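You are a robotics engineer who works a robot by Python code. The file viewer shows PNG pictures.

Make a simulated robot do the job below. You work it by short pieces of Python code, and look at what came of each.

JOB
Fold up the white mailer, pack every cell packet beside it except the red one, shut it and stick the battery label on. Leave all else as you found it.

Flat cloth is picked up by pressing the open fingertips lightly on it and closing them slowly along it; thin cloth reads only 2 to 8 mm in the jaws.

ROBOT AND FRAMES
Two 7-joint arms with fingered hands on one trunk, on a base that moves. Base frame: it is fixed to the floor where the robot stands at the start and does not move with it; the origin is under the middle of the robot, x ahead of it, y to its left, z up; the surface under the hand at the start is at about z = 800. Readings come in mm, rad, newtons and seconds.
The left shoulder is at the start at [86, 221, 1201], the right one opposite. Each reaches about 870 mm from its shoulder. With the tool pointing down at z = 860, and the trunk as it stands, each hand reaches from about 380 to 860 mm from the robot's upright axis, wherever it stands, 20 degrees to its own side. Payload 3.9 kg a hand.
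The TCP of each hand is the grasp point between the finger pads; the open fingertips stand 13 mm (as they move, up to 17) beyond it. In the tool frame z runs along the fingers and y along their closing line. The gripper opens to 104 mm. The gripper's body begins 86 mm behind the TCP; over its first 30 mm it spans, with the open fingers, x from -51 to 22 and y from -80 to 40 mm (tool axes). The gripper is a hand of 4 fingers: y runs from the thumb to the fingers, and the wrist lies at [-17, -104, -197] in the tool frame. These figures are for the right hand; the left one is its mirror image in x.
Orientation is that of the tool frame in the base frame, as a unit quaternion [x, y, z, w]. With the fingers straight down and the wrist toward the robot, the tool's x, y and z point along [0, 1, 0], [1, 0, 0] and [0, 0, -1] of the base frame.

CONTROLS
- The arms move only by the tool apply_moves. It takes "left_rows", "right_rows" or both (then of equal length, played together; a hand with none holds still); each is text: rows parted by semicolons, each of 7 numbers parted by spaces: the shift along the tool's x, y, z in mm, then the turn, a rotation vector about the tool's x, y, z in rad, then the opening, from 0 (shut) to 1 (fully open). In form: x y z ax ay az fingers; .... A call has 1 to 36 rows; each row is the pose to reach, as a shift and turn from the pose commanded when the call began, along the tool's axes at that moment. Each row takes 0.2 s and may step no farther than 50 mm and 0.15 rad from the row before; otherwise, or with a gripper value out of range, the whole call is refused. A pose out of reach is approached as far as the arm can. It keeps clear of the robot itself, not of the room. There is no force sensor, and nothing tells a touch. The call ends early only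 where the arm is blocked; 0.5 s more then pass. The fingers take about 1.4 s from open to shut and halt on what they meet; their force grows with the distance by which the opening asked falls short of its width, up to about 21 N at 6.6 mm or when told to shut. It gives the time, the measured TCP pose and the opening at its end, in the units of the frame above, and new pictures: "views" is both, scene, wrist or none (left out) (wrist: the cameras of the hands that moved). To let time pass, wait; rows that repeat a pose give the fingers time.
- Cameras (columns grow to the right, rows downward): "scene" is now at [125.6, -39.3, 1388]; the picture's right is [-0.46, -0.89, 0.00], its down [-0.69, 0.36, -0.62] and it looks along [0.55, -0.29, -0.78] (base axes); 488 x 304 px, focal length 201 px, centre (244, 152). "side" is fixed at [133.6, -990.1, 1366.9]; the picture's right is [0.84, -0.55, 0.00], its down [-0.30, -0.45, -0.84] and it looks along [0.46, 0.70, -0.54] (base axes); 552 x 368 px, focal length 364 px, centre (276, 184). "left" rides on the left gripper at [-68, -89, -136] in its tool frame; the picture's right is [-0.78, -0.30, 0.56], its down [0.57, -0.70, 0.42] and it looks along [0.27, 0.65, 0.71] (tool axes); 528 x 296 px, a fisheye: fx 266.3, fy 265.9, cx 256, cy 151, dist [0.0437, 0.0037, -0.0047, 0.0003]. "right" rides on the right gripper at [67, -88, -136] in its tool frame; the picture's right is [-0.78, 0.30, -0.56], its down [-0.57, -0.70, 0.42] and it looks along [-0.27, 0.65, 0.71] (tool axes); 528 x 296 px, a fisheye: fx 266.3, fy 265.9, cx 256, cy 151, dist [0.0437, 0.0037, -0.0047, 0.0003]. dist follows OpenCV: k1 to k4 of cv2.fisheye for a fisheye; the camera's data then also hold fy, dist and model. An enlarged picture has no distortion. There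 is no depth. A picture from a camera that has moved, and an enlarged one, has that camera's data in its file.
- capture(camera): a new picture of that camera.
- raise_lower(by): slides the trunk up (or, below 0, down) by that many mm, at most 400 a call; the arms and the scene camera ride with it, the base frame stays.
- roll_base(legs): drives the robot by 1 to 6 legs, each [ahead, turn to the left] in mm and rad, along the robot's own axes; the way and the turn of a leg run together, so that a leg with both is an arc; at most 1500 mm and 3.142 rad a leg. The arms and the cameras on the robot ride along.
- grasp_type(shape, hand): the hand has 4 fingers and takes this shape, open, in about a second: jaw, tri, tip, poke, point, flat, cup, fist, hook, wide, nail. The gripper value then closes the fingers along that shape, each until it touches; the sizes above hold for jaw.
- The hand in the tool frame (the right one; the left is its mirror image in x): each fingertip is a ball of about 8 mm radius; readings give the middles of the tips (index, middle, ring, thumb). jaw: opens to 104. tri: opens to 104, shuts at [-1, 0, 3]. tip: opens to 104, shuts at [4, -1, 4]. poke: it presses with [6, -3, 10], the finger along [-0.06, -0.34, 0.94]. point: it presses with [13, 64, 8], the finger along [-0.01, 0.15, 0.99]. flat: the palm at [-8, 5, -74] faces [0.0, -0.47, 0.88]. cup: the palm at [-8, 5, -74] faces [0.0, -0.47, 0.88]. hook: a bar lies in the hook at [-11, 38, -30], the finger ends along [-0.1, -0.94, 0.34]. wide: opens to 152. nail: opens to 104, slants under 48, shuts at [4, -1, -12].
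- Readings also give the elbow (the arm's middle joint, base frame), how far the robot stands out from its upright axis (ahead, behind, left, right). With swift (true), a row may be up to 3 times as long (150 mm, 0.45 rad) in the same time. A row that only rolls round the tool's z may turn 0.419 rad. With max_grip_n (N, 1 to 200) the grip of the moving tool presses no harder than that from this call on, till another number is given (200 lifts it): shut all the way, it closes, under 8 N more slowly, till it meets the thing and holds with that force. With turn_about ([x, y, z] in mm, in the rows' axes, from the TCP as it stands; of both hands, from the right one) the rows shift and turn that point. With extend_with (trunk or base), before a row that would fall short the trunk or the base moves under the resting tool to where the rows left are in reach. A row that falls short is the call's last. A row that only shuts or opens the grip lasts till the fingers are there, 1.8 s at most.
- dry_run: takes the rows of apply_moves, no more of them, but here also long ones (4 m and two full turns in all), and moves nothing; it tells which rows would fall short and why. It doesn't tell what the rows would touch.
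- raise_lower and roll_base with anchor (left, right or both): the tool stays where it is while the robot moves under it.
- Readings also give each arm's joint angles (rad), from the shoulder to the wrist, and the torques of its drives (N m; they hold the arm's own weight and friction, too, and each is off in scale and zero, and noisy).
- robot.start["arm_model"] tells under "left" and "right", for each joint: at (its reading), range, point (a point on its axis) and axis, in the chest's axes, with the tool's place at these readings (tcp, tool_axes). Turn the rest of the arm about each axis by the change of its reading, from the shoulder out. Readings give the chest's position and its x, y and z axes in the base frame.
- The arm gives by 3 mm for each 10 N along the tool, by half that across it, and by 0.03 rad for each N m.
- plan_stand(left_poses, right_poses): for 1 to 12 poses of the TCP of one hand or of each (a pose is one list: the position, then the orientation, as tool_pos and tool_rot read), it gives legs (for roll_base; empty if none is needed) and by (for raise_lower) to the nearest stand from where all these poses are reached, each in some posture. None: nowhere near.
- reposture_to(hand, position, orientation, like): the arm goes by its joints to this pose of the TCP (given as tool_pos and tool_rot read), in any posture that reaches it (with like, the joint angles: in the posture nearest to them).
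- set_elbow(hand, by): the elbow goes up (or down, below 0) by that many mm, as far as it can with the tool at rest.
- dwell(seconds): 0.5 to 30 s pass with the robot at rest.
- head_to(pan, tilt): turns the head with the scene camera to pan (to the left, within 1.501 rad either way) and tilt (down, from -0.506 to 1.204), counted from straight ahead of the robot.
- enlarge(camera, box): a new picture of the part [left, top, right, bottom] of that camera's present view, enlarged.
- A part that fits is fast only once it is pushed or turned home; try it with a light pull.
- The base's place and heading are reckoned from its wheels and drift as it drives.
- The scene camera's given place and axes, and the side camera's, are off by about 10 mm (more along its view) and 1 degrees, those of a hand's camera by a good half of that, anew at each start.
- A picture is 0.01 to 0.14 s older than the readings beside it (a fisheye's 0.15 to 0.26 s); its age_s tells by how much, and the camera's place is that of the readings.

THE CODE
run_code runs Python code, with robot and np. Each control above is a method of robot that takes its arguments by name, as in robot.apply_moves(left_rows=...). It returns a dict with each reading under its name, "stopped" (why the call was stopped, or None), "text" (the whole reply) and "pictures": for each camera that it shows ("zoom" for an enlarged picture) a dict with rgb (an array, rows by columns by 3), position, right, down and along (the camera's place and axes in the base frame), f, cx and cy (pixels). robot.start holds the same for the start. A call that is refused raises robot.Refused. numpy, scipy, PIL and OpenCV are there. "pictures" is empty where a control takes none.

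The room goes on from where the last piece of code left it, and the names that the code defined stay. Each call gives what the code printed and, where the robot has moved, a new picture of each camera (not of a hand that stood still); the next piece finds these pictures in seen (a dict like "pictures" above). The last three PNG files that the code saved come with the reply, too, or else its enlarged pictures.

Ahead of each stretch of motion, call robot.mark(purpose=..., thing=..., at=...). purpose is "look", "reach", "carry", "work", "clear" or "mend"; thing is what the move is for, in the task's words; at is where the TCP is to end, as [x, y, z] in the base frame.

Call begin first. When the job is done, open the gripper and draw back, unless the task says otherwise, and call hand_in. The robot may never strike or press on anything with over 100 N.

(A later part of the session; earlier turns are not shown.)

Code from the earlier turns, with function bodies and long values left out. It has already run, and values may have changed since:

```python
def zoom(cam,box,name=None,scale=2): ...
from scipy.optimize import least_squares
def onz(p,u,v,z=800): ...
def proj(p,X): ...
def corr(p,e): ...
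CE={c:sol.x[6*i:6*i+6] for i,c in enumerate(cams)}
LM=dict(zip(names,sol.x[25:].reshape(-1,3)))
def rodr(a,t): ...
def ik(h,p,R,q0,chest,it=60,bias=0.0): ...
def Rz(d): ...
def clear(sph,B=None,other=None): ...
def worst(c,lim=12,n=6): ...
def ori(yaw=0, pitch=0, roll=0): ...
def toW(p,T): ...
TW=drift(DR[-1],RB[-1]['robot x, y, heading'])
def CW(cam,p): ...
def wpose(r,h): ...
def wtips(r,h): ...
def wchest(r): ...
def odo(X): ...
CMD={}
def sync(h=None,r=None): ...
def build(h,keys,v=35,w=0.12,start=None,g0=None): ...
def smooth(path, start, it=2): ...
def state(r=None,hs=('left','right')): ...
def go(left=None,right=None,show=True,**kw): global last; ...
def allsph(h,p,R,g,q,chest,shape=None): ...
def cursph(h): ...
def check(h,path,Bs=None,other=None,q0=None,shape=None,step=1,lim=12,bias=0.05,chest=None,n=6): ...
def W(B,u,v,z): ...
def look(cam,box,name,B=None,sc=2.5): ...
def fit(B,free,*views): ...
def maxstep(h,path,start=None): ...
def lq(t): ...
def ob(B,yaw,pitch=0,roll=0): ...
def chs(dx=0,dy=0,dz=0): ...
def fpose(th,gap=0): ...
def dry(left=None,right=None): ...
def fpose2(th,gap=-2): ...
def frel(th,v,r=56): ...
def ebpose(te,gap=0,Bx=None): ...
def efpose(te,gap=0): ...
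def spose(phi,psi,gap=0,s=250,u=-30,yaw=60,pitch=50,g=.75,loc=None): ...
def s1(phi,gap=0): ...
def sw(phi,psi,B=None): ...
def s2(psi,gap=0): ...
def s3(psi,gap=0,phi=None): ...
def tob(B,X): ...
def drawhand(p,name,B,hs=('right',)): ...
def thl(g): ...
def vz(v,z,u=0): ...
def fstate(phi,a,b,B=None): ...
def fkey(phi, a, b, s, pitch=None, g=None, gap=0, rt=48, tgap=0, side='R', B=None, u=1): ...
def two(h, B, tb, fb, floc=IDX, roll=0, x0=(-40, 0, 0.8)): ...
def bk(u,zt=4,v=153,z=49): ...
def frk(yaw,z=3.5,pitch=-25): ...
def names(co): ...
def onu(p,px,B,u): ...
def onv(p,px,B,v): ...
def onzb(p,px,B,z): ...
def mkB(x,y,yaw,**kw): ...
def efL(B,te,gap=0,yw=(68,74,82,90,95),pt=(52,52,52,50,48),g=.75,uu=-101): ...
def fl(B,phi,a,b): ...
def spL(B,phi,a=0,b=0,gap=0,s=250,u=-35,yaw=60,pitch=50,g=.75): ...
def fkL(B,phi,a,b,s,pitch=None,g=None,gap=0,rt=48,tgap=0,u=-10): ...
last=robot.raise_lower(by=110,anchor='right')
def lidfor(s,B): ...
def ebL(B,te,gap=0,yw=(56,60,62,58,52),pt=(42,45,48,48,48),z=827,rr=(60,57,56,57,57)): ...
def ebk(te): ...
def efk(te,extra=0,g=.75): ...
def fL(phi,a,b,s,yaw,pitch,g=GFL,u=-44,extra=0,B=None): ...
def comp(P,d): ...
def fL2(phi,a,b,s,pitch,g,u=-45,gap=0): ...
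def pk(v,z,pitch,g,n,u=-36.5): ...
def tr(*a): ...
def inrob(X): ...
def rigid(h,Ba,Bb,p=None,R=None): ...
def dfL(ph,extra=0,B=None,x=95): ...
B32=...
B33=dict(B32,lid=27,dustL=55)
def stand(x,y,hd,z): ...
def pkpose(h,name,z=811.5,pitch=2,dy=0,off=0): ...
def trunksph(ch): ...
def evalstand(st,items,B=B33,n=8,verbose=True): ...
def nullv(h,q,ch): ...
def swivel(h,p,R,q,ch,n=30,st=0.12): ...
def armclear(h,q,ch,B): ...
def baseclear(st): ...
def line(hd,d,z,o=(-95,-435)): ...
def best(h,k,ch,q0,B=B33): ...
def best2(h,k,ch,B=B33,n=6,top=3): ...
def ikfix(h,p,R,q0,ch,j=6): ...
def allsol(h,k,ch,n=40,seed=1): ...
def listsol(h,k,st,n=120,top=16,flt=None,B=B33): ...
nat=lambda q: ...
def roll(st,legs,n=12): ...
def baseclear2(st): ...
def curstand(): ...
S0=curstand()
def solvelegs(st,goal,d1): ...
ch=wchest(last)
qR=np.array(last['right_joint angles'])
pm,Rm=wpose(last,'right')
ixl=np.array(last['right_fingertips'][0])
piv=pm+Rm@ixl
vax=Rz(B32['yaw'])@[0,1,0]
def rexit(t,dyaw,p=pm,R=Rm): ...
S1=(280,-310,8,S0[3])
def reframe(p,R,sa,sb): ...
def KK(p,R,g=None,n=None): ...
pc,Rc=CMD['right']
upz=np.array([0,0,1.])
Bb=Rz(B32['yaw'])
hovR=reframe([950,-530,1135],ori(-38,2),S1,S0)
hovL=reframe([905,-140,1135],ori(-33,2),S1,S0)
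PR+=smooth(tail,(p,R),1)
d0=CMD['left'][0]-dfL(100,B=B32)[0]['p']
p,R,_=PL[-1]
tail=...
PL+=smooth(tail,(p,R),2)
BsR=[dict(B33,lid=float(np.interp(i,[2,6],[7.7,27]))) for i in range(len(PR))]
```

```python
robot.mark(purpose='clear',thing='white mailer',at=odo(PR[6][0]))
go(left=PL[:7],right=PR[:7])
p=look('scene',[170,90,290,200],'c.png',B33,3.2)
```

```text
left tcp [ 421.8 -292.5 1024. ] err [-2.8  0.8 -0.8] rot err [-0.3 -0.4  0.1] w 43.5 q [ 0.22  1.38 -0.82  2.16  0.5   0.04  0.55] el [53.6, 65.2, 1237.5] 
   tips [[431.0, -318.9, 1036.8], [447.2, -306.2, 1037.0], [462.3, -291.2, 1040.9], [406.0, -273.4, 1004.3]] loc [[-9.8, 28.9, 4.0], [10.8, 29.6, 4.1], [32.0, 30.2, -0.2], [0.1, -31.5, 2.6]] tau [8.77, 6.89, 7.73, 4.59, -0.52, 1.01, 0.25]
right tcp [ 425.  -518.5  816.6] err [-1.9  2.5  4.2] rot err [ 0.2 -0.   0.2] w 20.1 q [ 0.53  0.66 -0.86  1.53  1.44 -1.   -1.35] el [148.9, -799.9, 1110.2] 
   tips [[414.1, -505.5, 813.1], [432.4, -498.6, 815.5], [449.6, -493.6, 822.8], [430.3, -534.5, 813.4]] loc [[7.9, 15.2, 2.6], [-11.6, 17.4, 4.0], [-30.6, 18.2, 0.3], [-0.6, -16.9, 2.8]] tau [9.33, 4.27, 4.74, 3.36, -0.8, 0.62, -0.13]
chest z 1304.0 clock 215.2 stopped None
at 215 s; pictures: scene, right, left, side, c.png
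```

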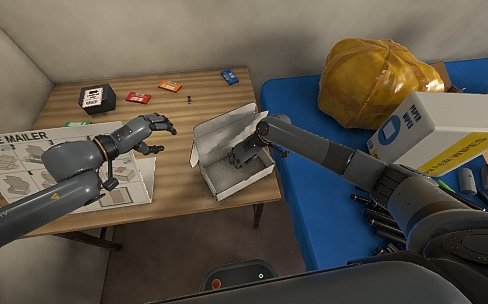

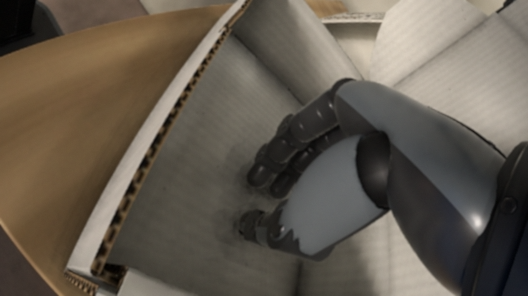

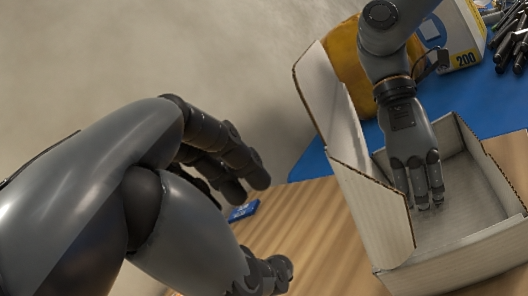

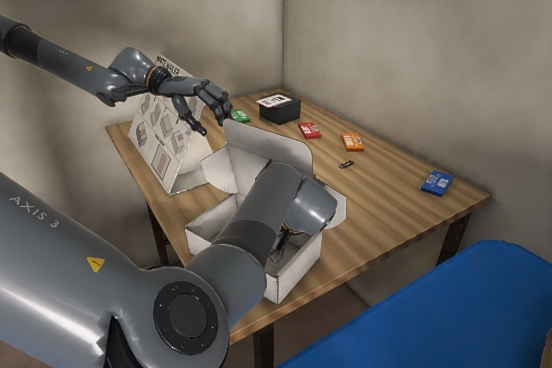

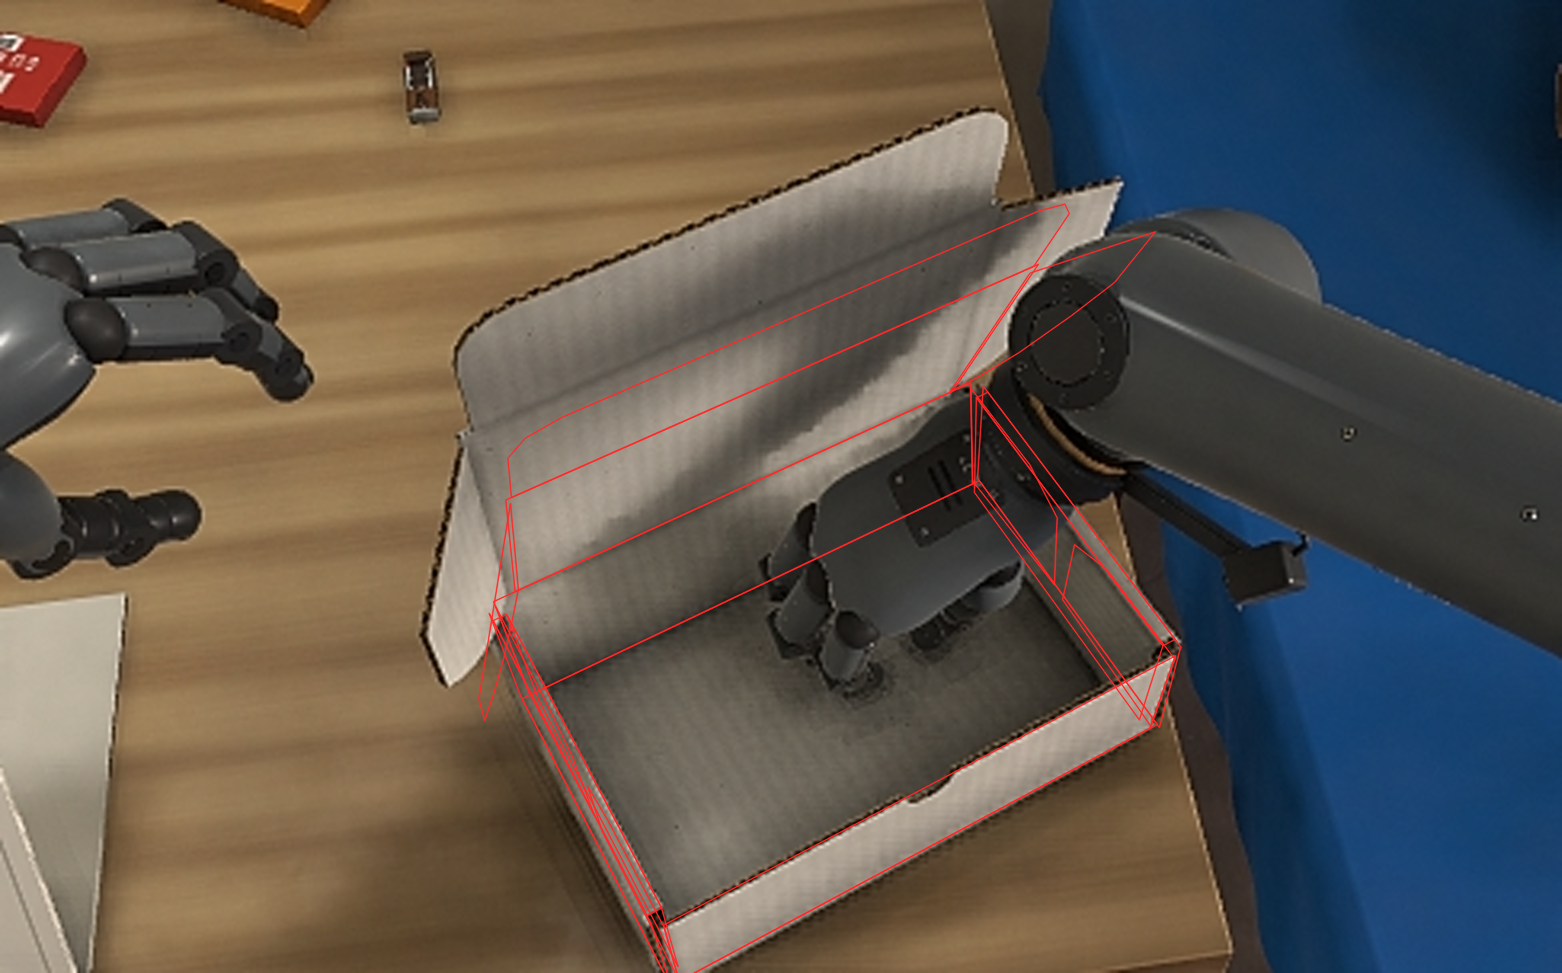

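```python
B33=fit(B33,['lid','dustL','dustR','tuck'],(p,{'lidL':(461,434),'lidR':(1002,208),'dustL':(424,636),'dustL2':(447,686),'dustR':(1121,180),'tuckR':(1000,114),'tuckL':(462,343)}))
robot.mark(purpose='reach',thing='blue and orange cell packets',at=odo(PR[-1][0]))
go(left=PL[7:],right=PR[7:])
p=look('scene',[170,90,290,200],'c.png',B33,3.2)
```

```text
{'lid': 16.5, 'dustL': 47.5, 'dustR': -3.8, 'tuck': -0.1} rms px 5.3 [('lidR', [7.0, -7.0]), ('tuckR', [10.0, -0.0]), ('tuckL', [11.0, -7.0])]
left tcp [ 548.1 -352.9 1133. ] err [-1.4  2.  -2. ] rot err [-0.2 -0.1  0.4] w 82.0 q [ 1.5   1.13 -1.46  1.84  1.44 -0.74  0.42] el [228.7, -27.3, 1369.4] 
   tips [[578.4, -393.6, 1130.6], [592.2, -376.9, 1131.3], [606.7, -359.4, 1133.7], [510.0, -319.8, 1127.7]] loc [[-10.9, 49.5, 4.3], [10.8, 49.0, 3.6], [33.5, 48.6, 1.1], [0.1, -50.6, 3.4]] tau [17.14, 3.32, 9.48, -0.5, -0.87, 0.76, 0.21]
right tcp [ 538.4 -746.9 1133.7] err [ 0.6  0.4 -1.3] rot err [-0.1  0.1  0. ] w 84.3 q [ 0.78  0.96 -0.62  1.84  0.56 -1.8   1.45] el [175.8, -856.8, 1212.5] 
   tips [[580.6, -774.4, 1130.8], [564.4, -790.2, 1131.6], [547.6, -805.9, 1134.1], [503.4, -710.8, 1128.7]] loc [[11.5, 48.9, 4.6], [-11.1, 49.1, 3.9], [-34.1, 49.0, 1.4], [-0.3, -50.4, 3.2]] tau [13.64, 7.08, 8.15, 3.71, -1.37, 0.21, 0.07]
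chest z 1303.4 clock 220.8 stopped None
at 221 s; pictures: scene, right, left, side, c.png
```

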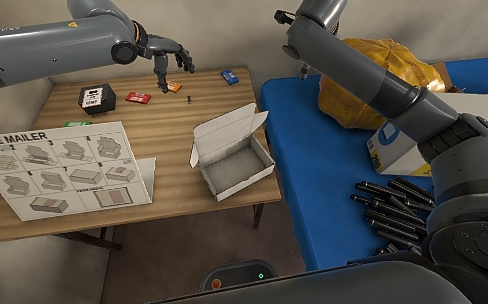

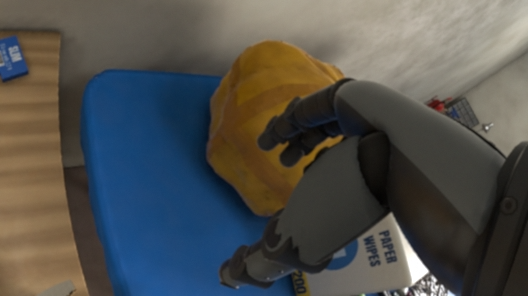

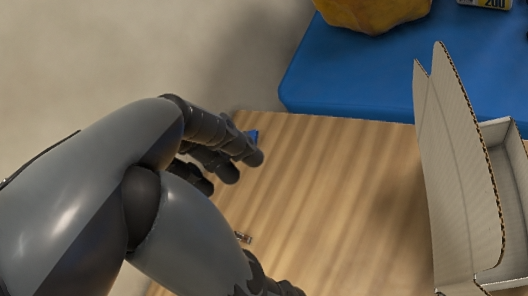

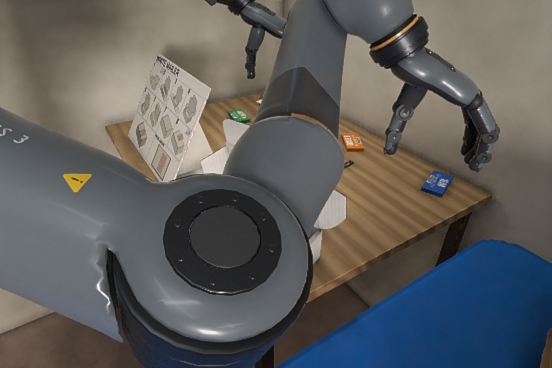

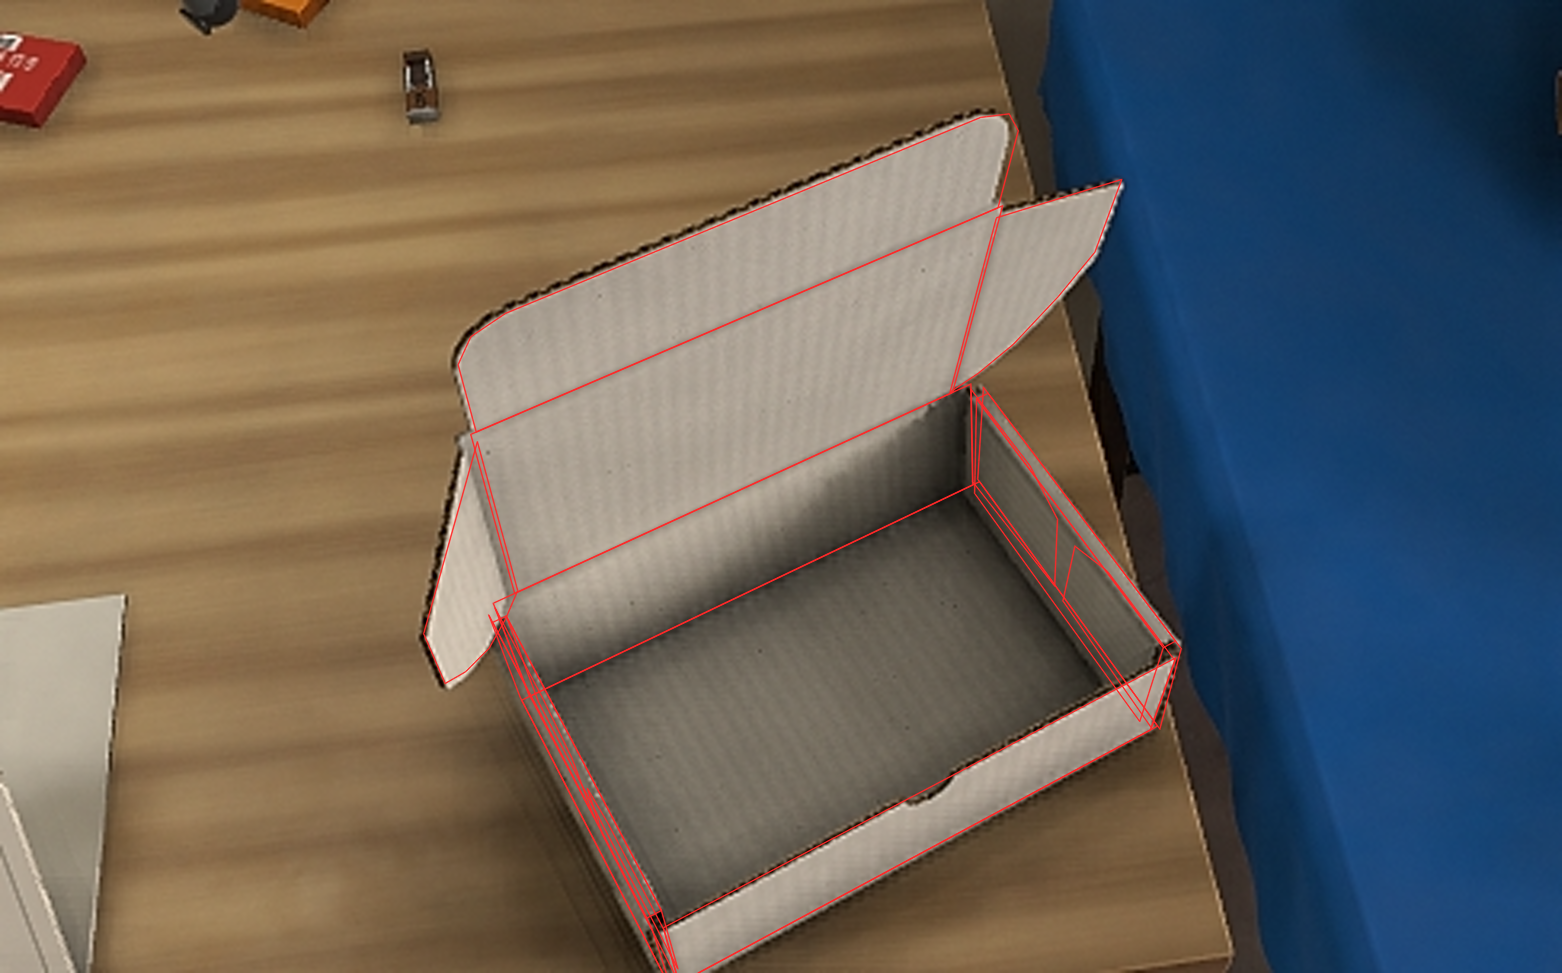

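```python
p=zoom('scene',[0,118,160,225],'a.png',3)
p=zoom('scene',[15,185,75,225],'b.png',2.5)
LEGS=solvelegs(curstand(),S1,150);print(LEGS)
sph={h:cursph(h) for h in('left','right')};sA=curstand()
for st in roll(sA,LEGS,4):
    o=[]
    for h in sph:
        s2={k:((X-[sA[0],sA[1],0])@Rz(st[2]-sA[2]).T+[st[0],st[1],0],r) for k,(X,r) in sph[h].items()}
        o.append(worst(clear(s2,B33),80,2))
    print(np.round(st),o,worst(clear(trunksph(stand(*st)),B33),100,2))
```

```text
[(150, np.float64(0.5745876807809419)), (np.float64(247.0823476303341), np.float64(-0.42939678600323394))]
[ -55. -434.    8. 1303.] ['', ''] 
[ -18. -426.   16. 1303.] ['thumb/card:71', ''] 
[  17. -413.   24. 1303.] ['thumb/card:66', ''] 
[  50. -395.   33. 1303.] ['thumb/card:58', ''] 
[ 104. -365.   26. 1303.] ['', ''] 
[ 161. -340.   20. 1303.] ['', ''] 
[ 220. -322.   14. 1303.] ['', ''] trunk/tuck:81
[ 280. -310.    8. 1303.] ['', 'index/wall:59 mid/wall:72'] trunk/tuck:62
at 221 s; pictures: a.png, b.png
```

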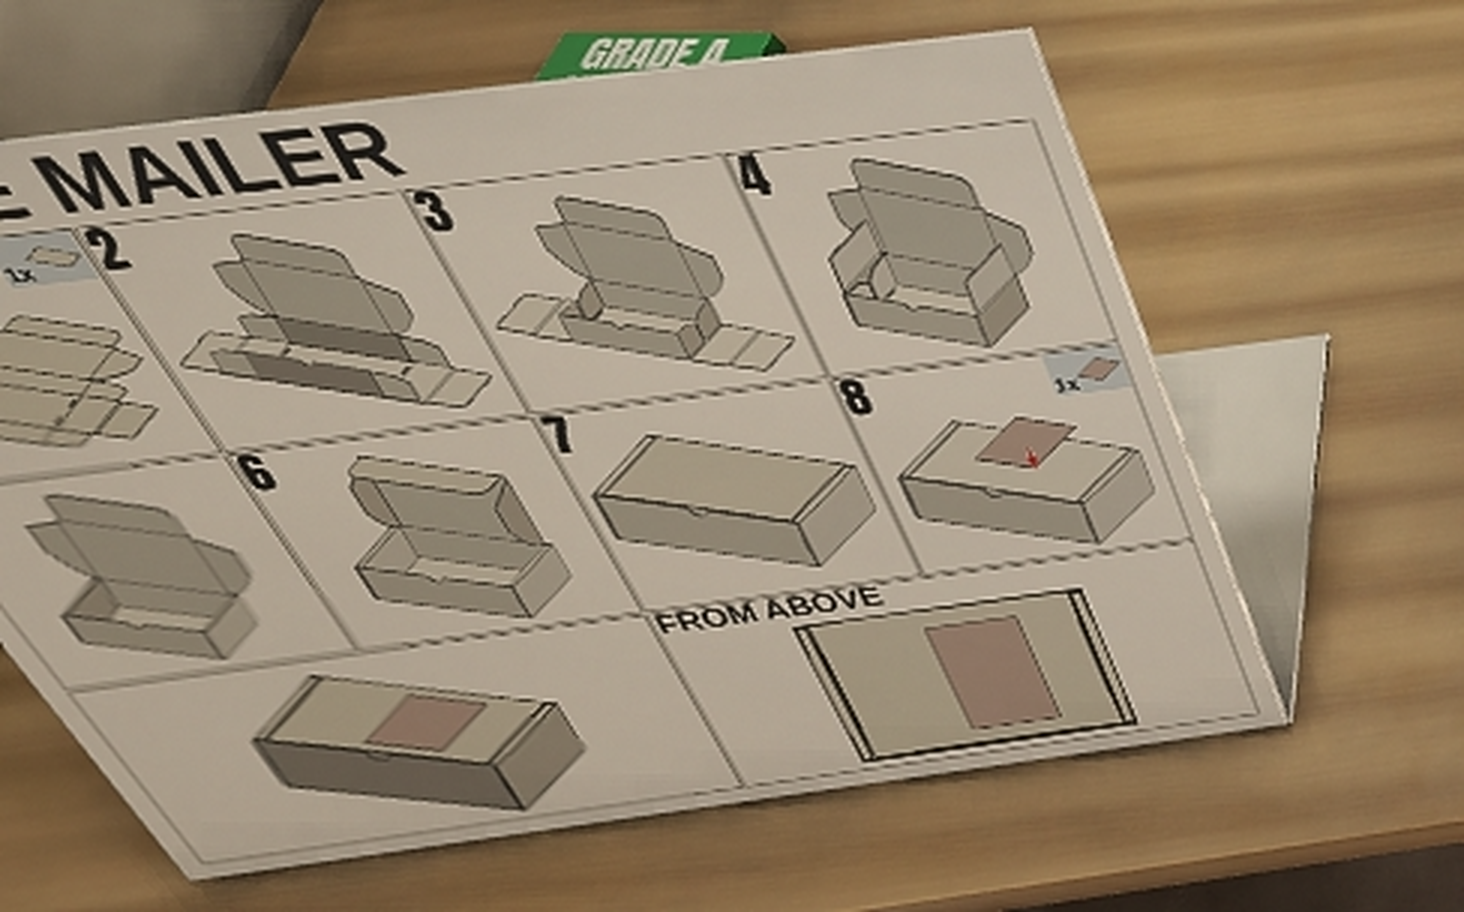

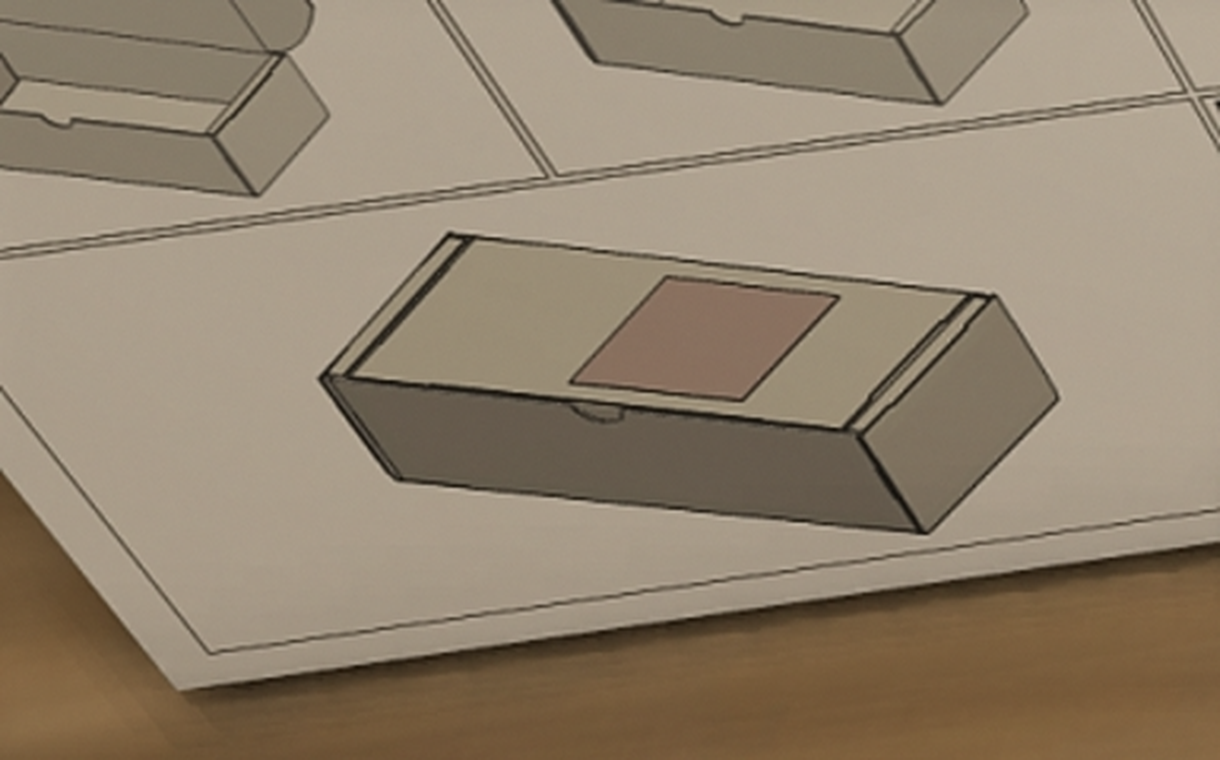

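```python
robot.mark(purpose='reach',thing='blue and orange cell packets',at=odo([950,-530,1135]))
last=robot.roll_base(legs=[[150,0.5746],[247,-0.4294]])
print(last['text']);sync();print(np.round(curstand(),1));state()
```

```text
clock: 224.8
left_tool_pos: [921.3, -159.0, 1133.1]
left_tool_rot: [0.885, 0.464, 0.007, 0.017]
left_gripper_width: 82.2
left_shape: jaw
left_fingertips: [[-10.9, 49.5, 4.3], [10.8, 49.0, 3.6], [33.9, 49.4, 0.3], [0.1, -50.6, 3.4]]
left_joint angles: [1.499, 1.133, -1.457, 1.838, 1.445, -0.742, 0.415]
left_joint torques: [16.74, 2.85, 9.5, -0.75, -0.79, 0.71, 0.18]
left_elbow: [553.6, 125.4, 1370.3]
right_tool_pos: [954.0, -550.5, 1133.3]
right_tool_rot: [0.905, 0.425, 0.006, 0.016]
right_gripper_width: 84.3
right_shape: jaw
right_fingertips: [[11.5, 48.9, 4.6], [-11.1, 49.1, 3.9], [-34.1, 49.0, 1.4], [-0.3, -50.4, 3.2]]
right_joint angles: [0.777, 0.962, -0.621, 1.836, 0.555, -1.805, 1.447]
right_joint torques: [13.4, 7.78, 8.2, 3.47, -1.33, 0.16, 0.04]
right_elbow: [606.5, -704.8, 1213.8]
trunk travel left (down, up): [-757.0, 183.0]
robot x, y, heading: [291.3, -314.5, 0.111]
stands out: [720.0, 235.0, 480.0, 503.0]
chest position: [295.2, -313.4, 1303.2]
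chest axes: [[0.9943, 0.1062, -0.0013], [-0.1062, 0.9943, 0.0006], [0.0014, -0.0005, 1.0]]
head pan, tilt: [-0.152, 1.002]
[ 287.3 -316.     6.8 1303.2]
left tcp [ 911.6 -154.3 1133.1] err [0. 0. 0.] rot err [0. 0. 0.] w 82.2 q [ 1.5   1.13 -1.46  1.84  1.44 -0.74  0.42] el [553.6, 125.4, 1370.3] 
   tips [[946.6, -191.1, 1130.7], [958.3, -172.8, 1131.3], [971.5, -153.8, 1134.5], [869.8, -126.0, 1127.8]] loc [[-10.9, 49.5, 4.3], [10.8, 49.0, 3.6], [33.9, 49.4, 0.3], [0.1, -50.6, 3.4]] tau [16.74, 2.85, 9.5, -0.75, -0.79, 0.71, 0.18]
right tcp [ 948.9 -545.4 1133.3] err [0. 0. 0.] rot err [0. 0. 0.] w 84.3 q [ 0.78  0.96 -0.62  1.84  0.56 -1.8   1.45] el [606.5, -704.8, 1213.8] 
   tips [[994.2, -567.3, 1130.3], [980.1, -585.0, 1131.1], [965.5, -602.8, 1133.7], [909.6, -514.0, 1128.4]] loc [[11.5, 48.9, 4.6], [-11.1, 49.1, 3.9], [-34.1, 49.0, 1.4], [-0.3, -50.4, 3.2]] tau [13.4, 7.78, 8.2, 3.47, -1.33, 0.16, 0.04]
chest z 1303.2 clock 224.8 stopped None
at 225 s; pictures: scene, right, left, side
```

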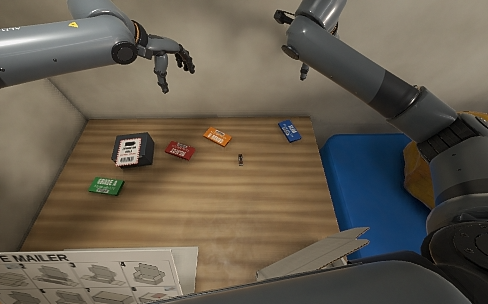

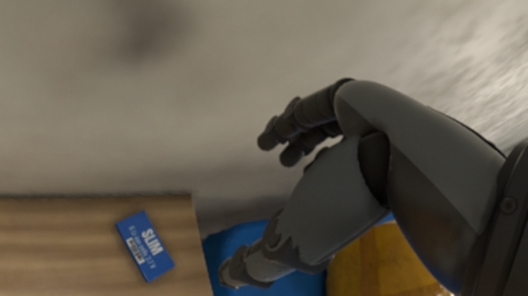

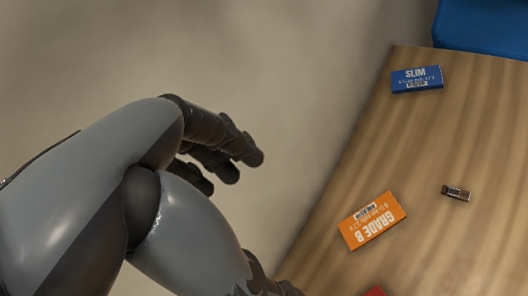

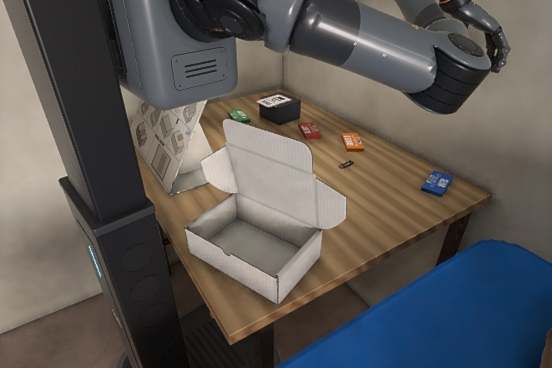

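```python
zb=zoom('scene',[265,108,325,153],'a.png',3)
zo=zoom('scene',[160,118,250,173],'b.png',2.5)
zg=zoom('scene',[80,125,170,205],'c.png',2.2)
print(zb['rgb'].shape,zo['rgb'].shape,zg['rgb'].shape)
for z_,sc,ks in ((zb,3,['blFL','blFR','blNL','blNR']),(zo,2.5,['orFL','orFR','orNL','orNR','redFL','redFR','redNL','redNR']),(zg,2.2,['grNR','labFL','labFR','labNL','labNR'])):
    print({k:(proj(CW('scene',z_),LM[k])[0]*sc).round().tolist() for k in ks})
```

```text
(304, 488, 3) (304, 488, 3) (304, 488, 3)
{'blFL': [342.0, 298.0], 'blFR': [562.0, 227.0], 'blNL': [584.0, 676.0], 'blNR': [812.0, 593.0]}
{'orFL': [649.0, 128.0], 'orFR': [936.0, 271.0], 'orNL': [549.0, 252.0], 'orNR': [839.0, 399.0], 'redFL': [117.0, 327.0], 'redFR': [438.0, 432.0], 'redNL': [23.0, 470.0], 'redNR': [352.0, 579.0]}
{'grNR': [444.0, 600.0], 'labFL': [474.0, 138.0], 'labFR': [647.0, 118.0], 'labNL': [429.0, 360.0], 'labNR': [615.0, 333.0]}
at 225 s; pictures: a.png, b.png, c.png
```

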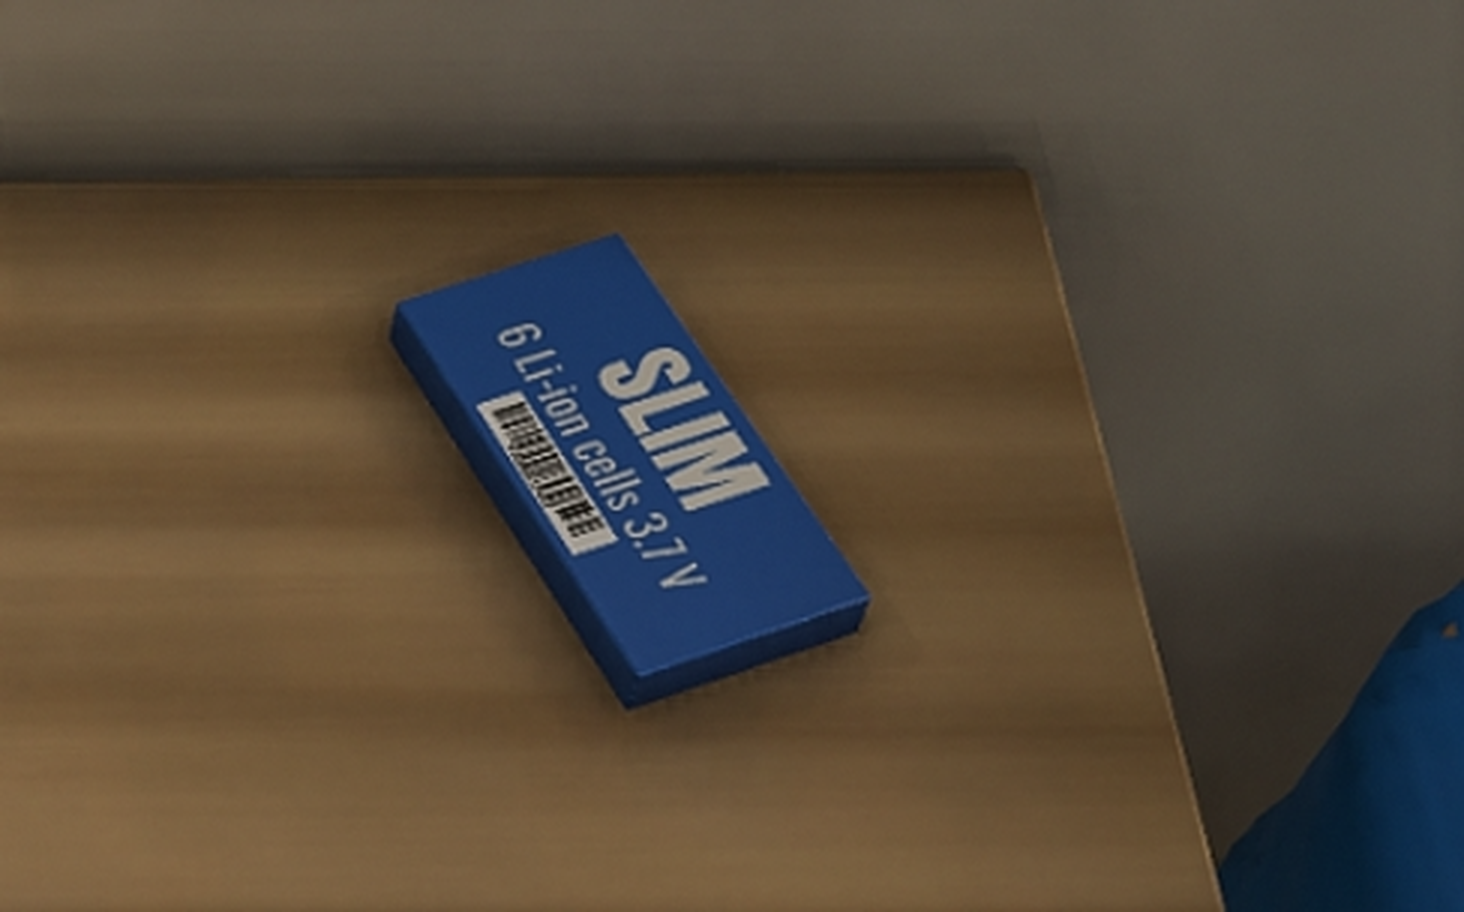

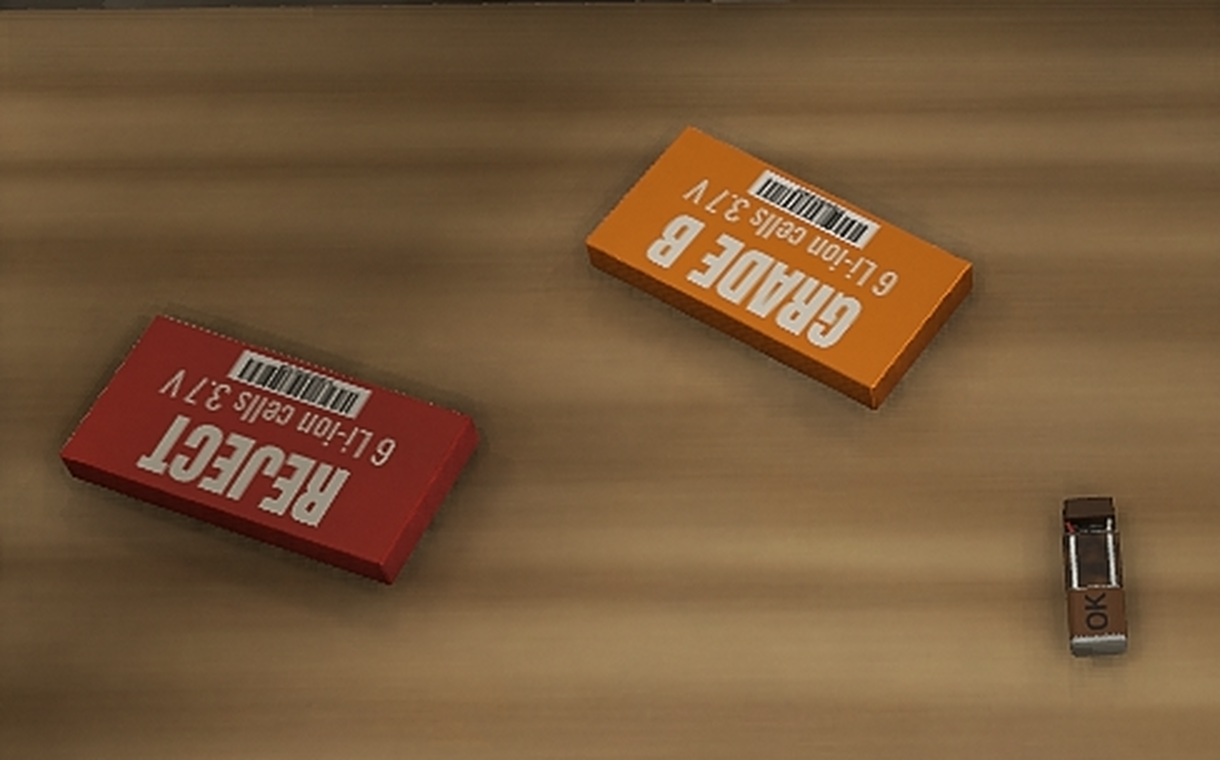

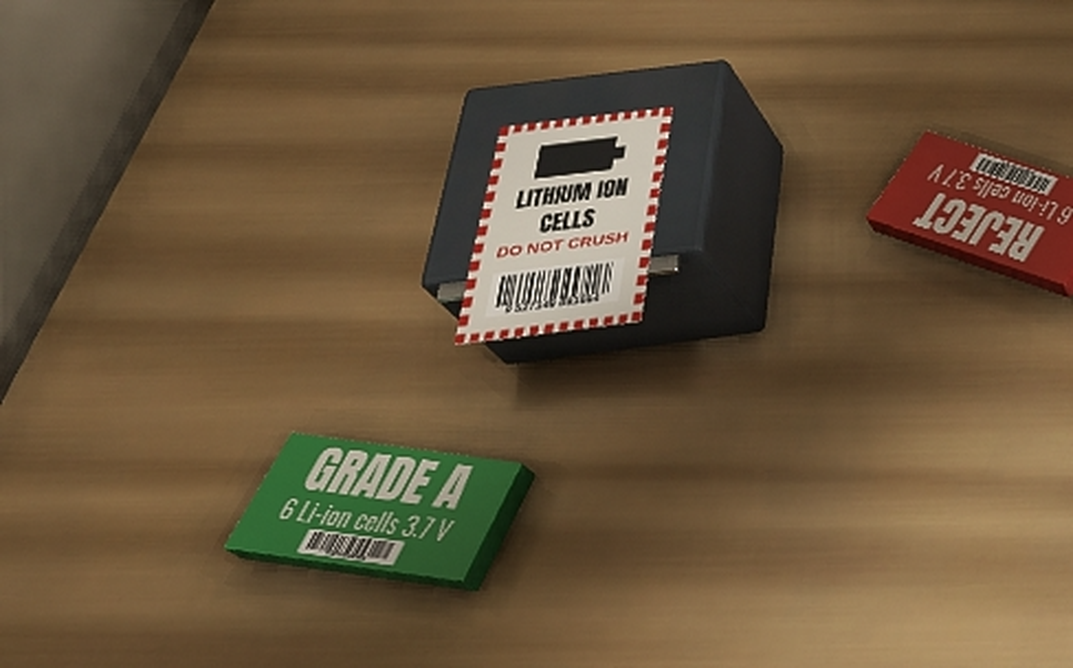

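```python
def reloc(views,cam='scene',set_=True):
    global TW
    T0=TW
    def mkT(x): 
        Q=Rz(x[2]);c=np.array([*curstand()[:2],0]);return (Q@T0[0],Q@(T0[1]-c)+c+[x[0],x[1],0])
    def res(x):
        Tn=mkT(x);o=[]
        for z_,sc,d in views:
            q=toW(corr(z_,CE[z_.get('cam',cam)]),Tn)
            for k,uv in d.items():
                X=LM[k] if isinstance(k,str) else np.array(k);o.append((proj(q,X)[0]*sc-uv)/sc/q['f']*np.linalg.norm(X-q['position']))
        return np.concatenate(o)
    s_=least_squares(res,[0,0,0.],loss='soft_l1',diff_step=None,x_scale=[1,1,.1]);print('shift',s_.x.round(2),'res mm',s_.fun.reshape(-1,2).round(1).tolist())
    if set_:
        Tn=mkT(s_.x)
        for h in CMD: CMD[h]=(Tn[0]@T0[0].T@(CMD[h][0]-T0[1])+Tn[1],Tn[0]@T0[0].T@CMD[h][1])
        TW=Tn;print(np.round(curstand(),1))
obsb={'blFL':(399,304),'blFR':(617,233),'blNL':(640,677),'blNR':(871,597)}
obso={'orFL':(690,126),'orFR':(972,263),'orNL':(586,243),'orNR':(876,388),'redFL':(157,316),'redFR':(470,418),'redNL':(61,456),'redNR':(385,565)}
obsg={'grNR':(463,581),'labFL':(501,127),'labFR':(672,108),'labNL':(455,345),'labNR':(643,321)}
reloc([(zb,3,obsb),(zo,2.5,obso),(zg,2.2,obsg)])
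for nm,uv in dict(grFL=(293,433),grFR=(521,462),grNL=(225,548),grNR=(463,581)).items():
    X=onz(CW('scene',zg),uv[0]/2.2,uv[1]/2.2,811.5);print(nm,X.round(1));LM[nm]=X
zl=zoom('left',[310,150,450,270],'a.png',2.5);zr=zoom('right',[90,195,200,295],'b.png',2.5)
print({k:(proj(CW('left',zl),LM[k])[0]*2.5).round().tolist() for k in ['orFL','orFR','orNL','orNR']})
print({k:(proj(CW('right',zr),LM[k])[0]*2.5).round().tolist() for k in ['blFL','blFR','blNL','blNR']})
```

```text
shift [-1.13  3.07  0.72] res mm [[-0.4, -0.9], [0.2, -0.5], [-0.6, 0.7], [-1.1, 0.7], [-1.3, -1.9], [-0.0, 0.8], [-0.0, 0.2], [-0.8, 1.4], [-0.5, -0.7], [1.3, 1.1], [0.0, -0.5], [0.6, 0.6], [2.9, 1.7], [0.6, -0.9], [1.0, -0.7], [0.4, 0.1], [-1.3, -0.1]]
[ 286.2 -313.     7.5 1303.2]
grFL [767.  230.  811.5]
grFR [749.9 123.3 811.5]
grNL [712.5 239.1 811.5]
grNR [694.6 131.6 811.5]
{'orFL': [198.0, 683.0], 'orFR': [617.0, 444.0], 'orNL': [336.0, 898.0], 'orNR': [788.0, 652.0]}
{'blFL': [450.0, 380.0], 'blFR': [769.0, 234.0], 'blNL': [747.0, 989.0], 'blNR': [1046.0, 783.0]}
at 225 s; pictures: a.png, b.png
```

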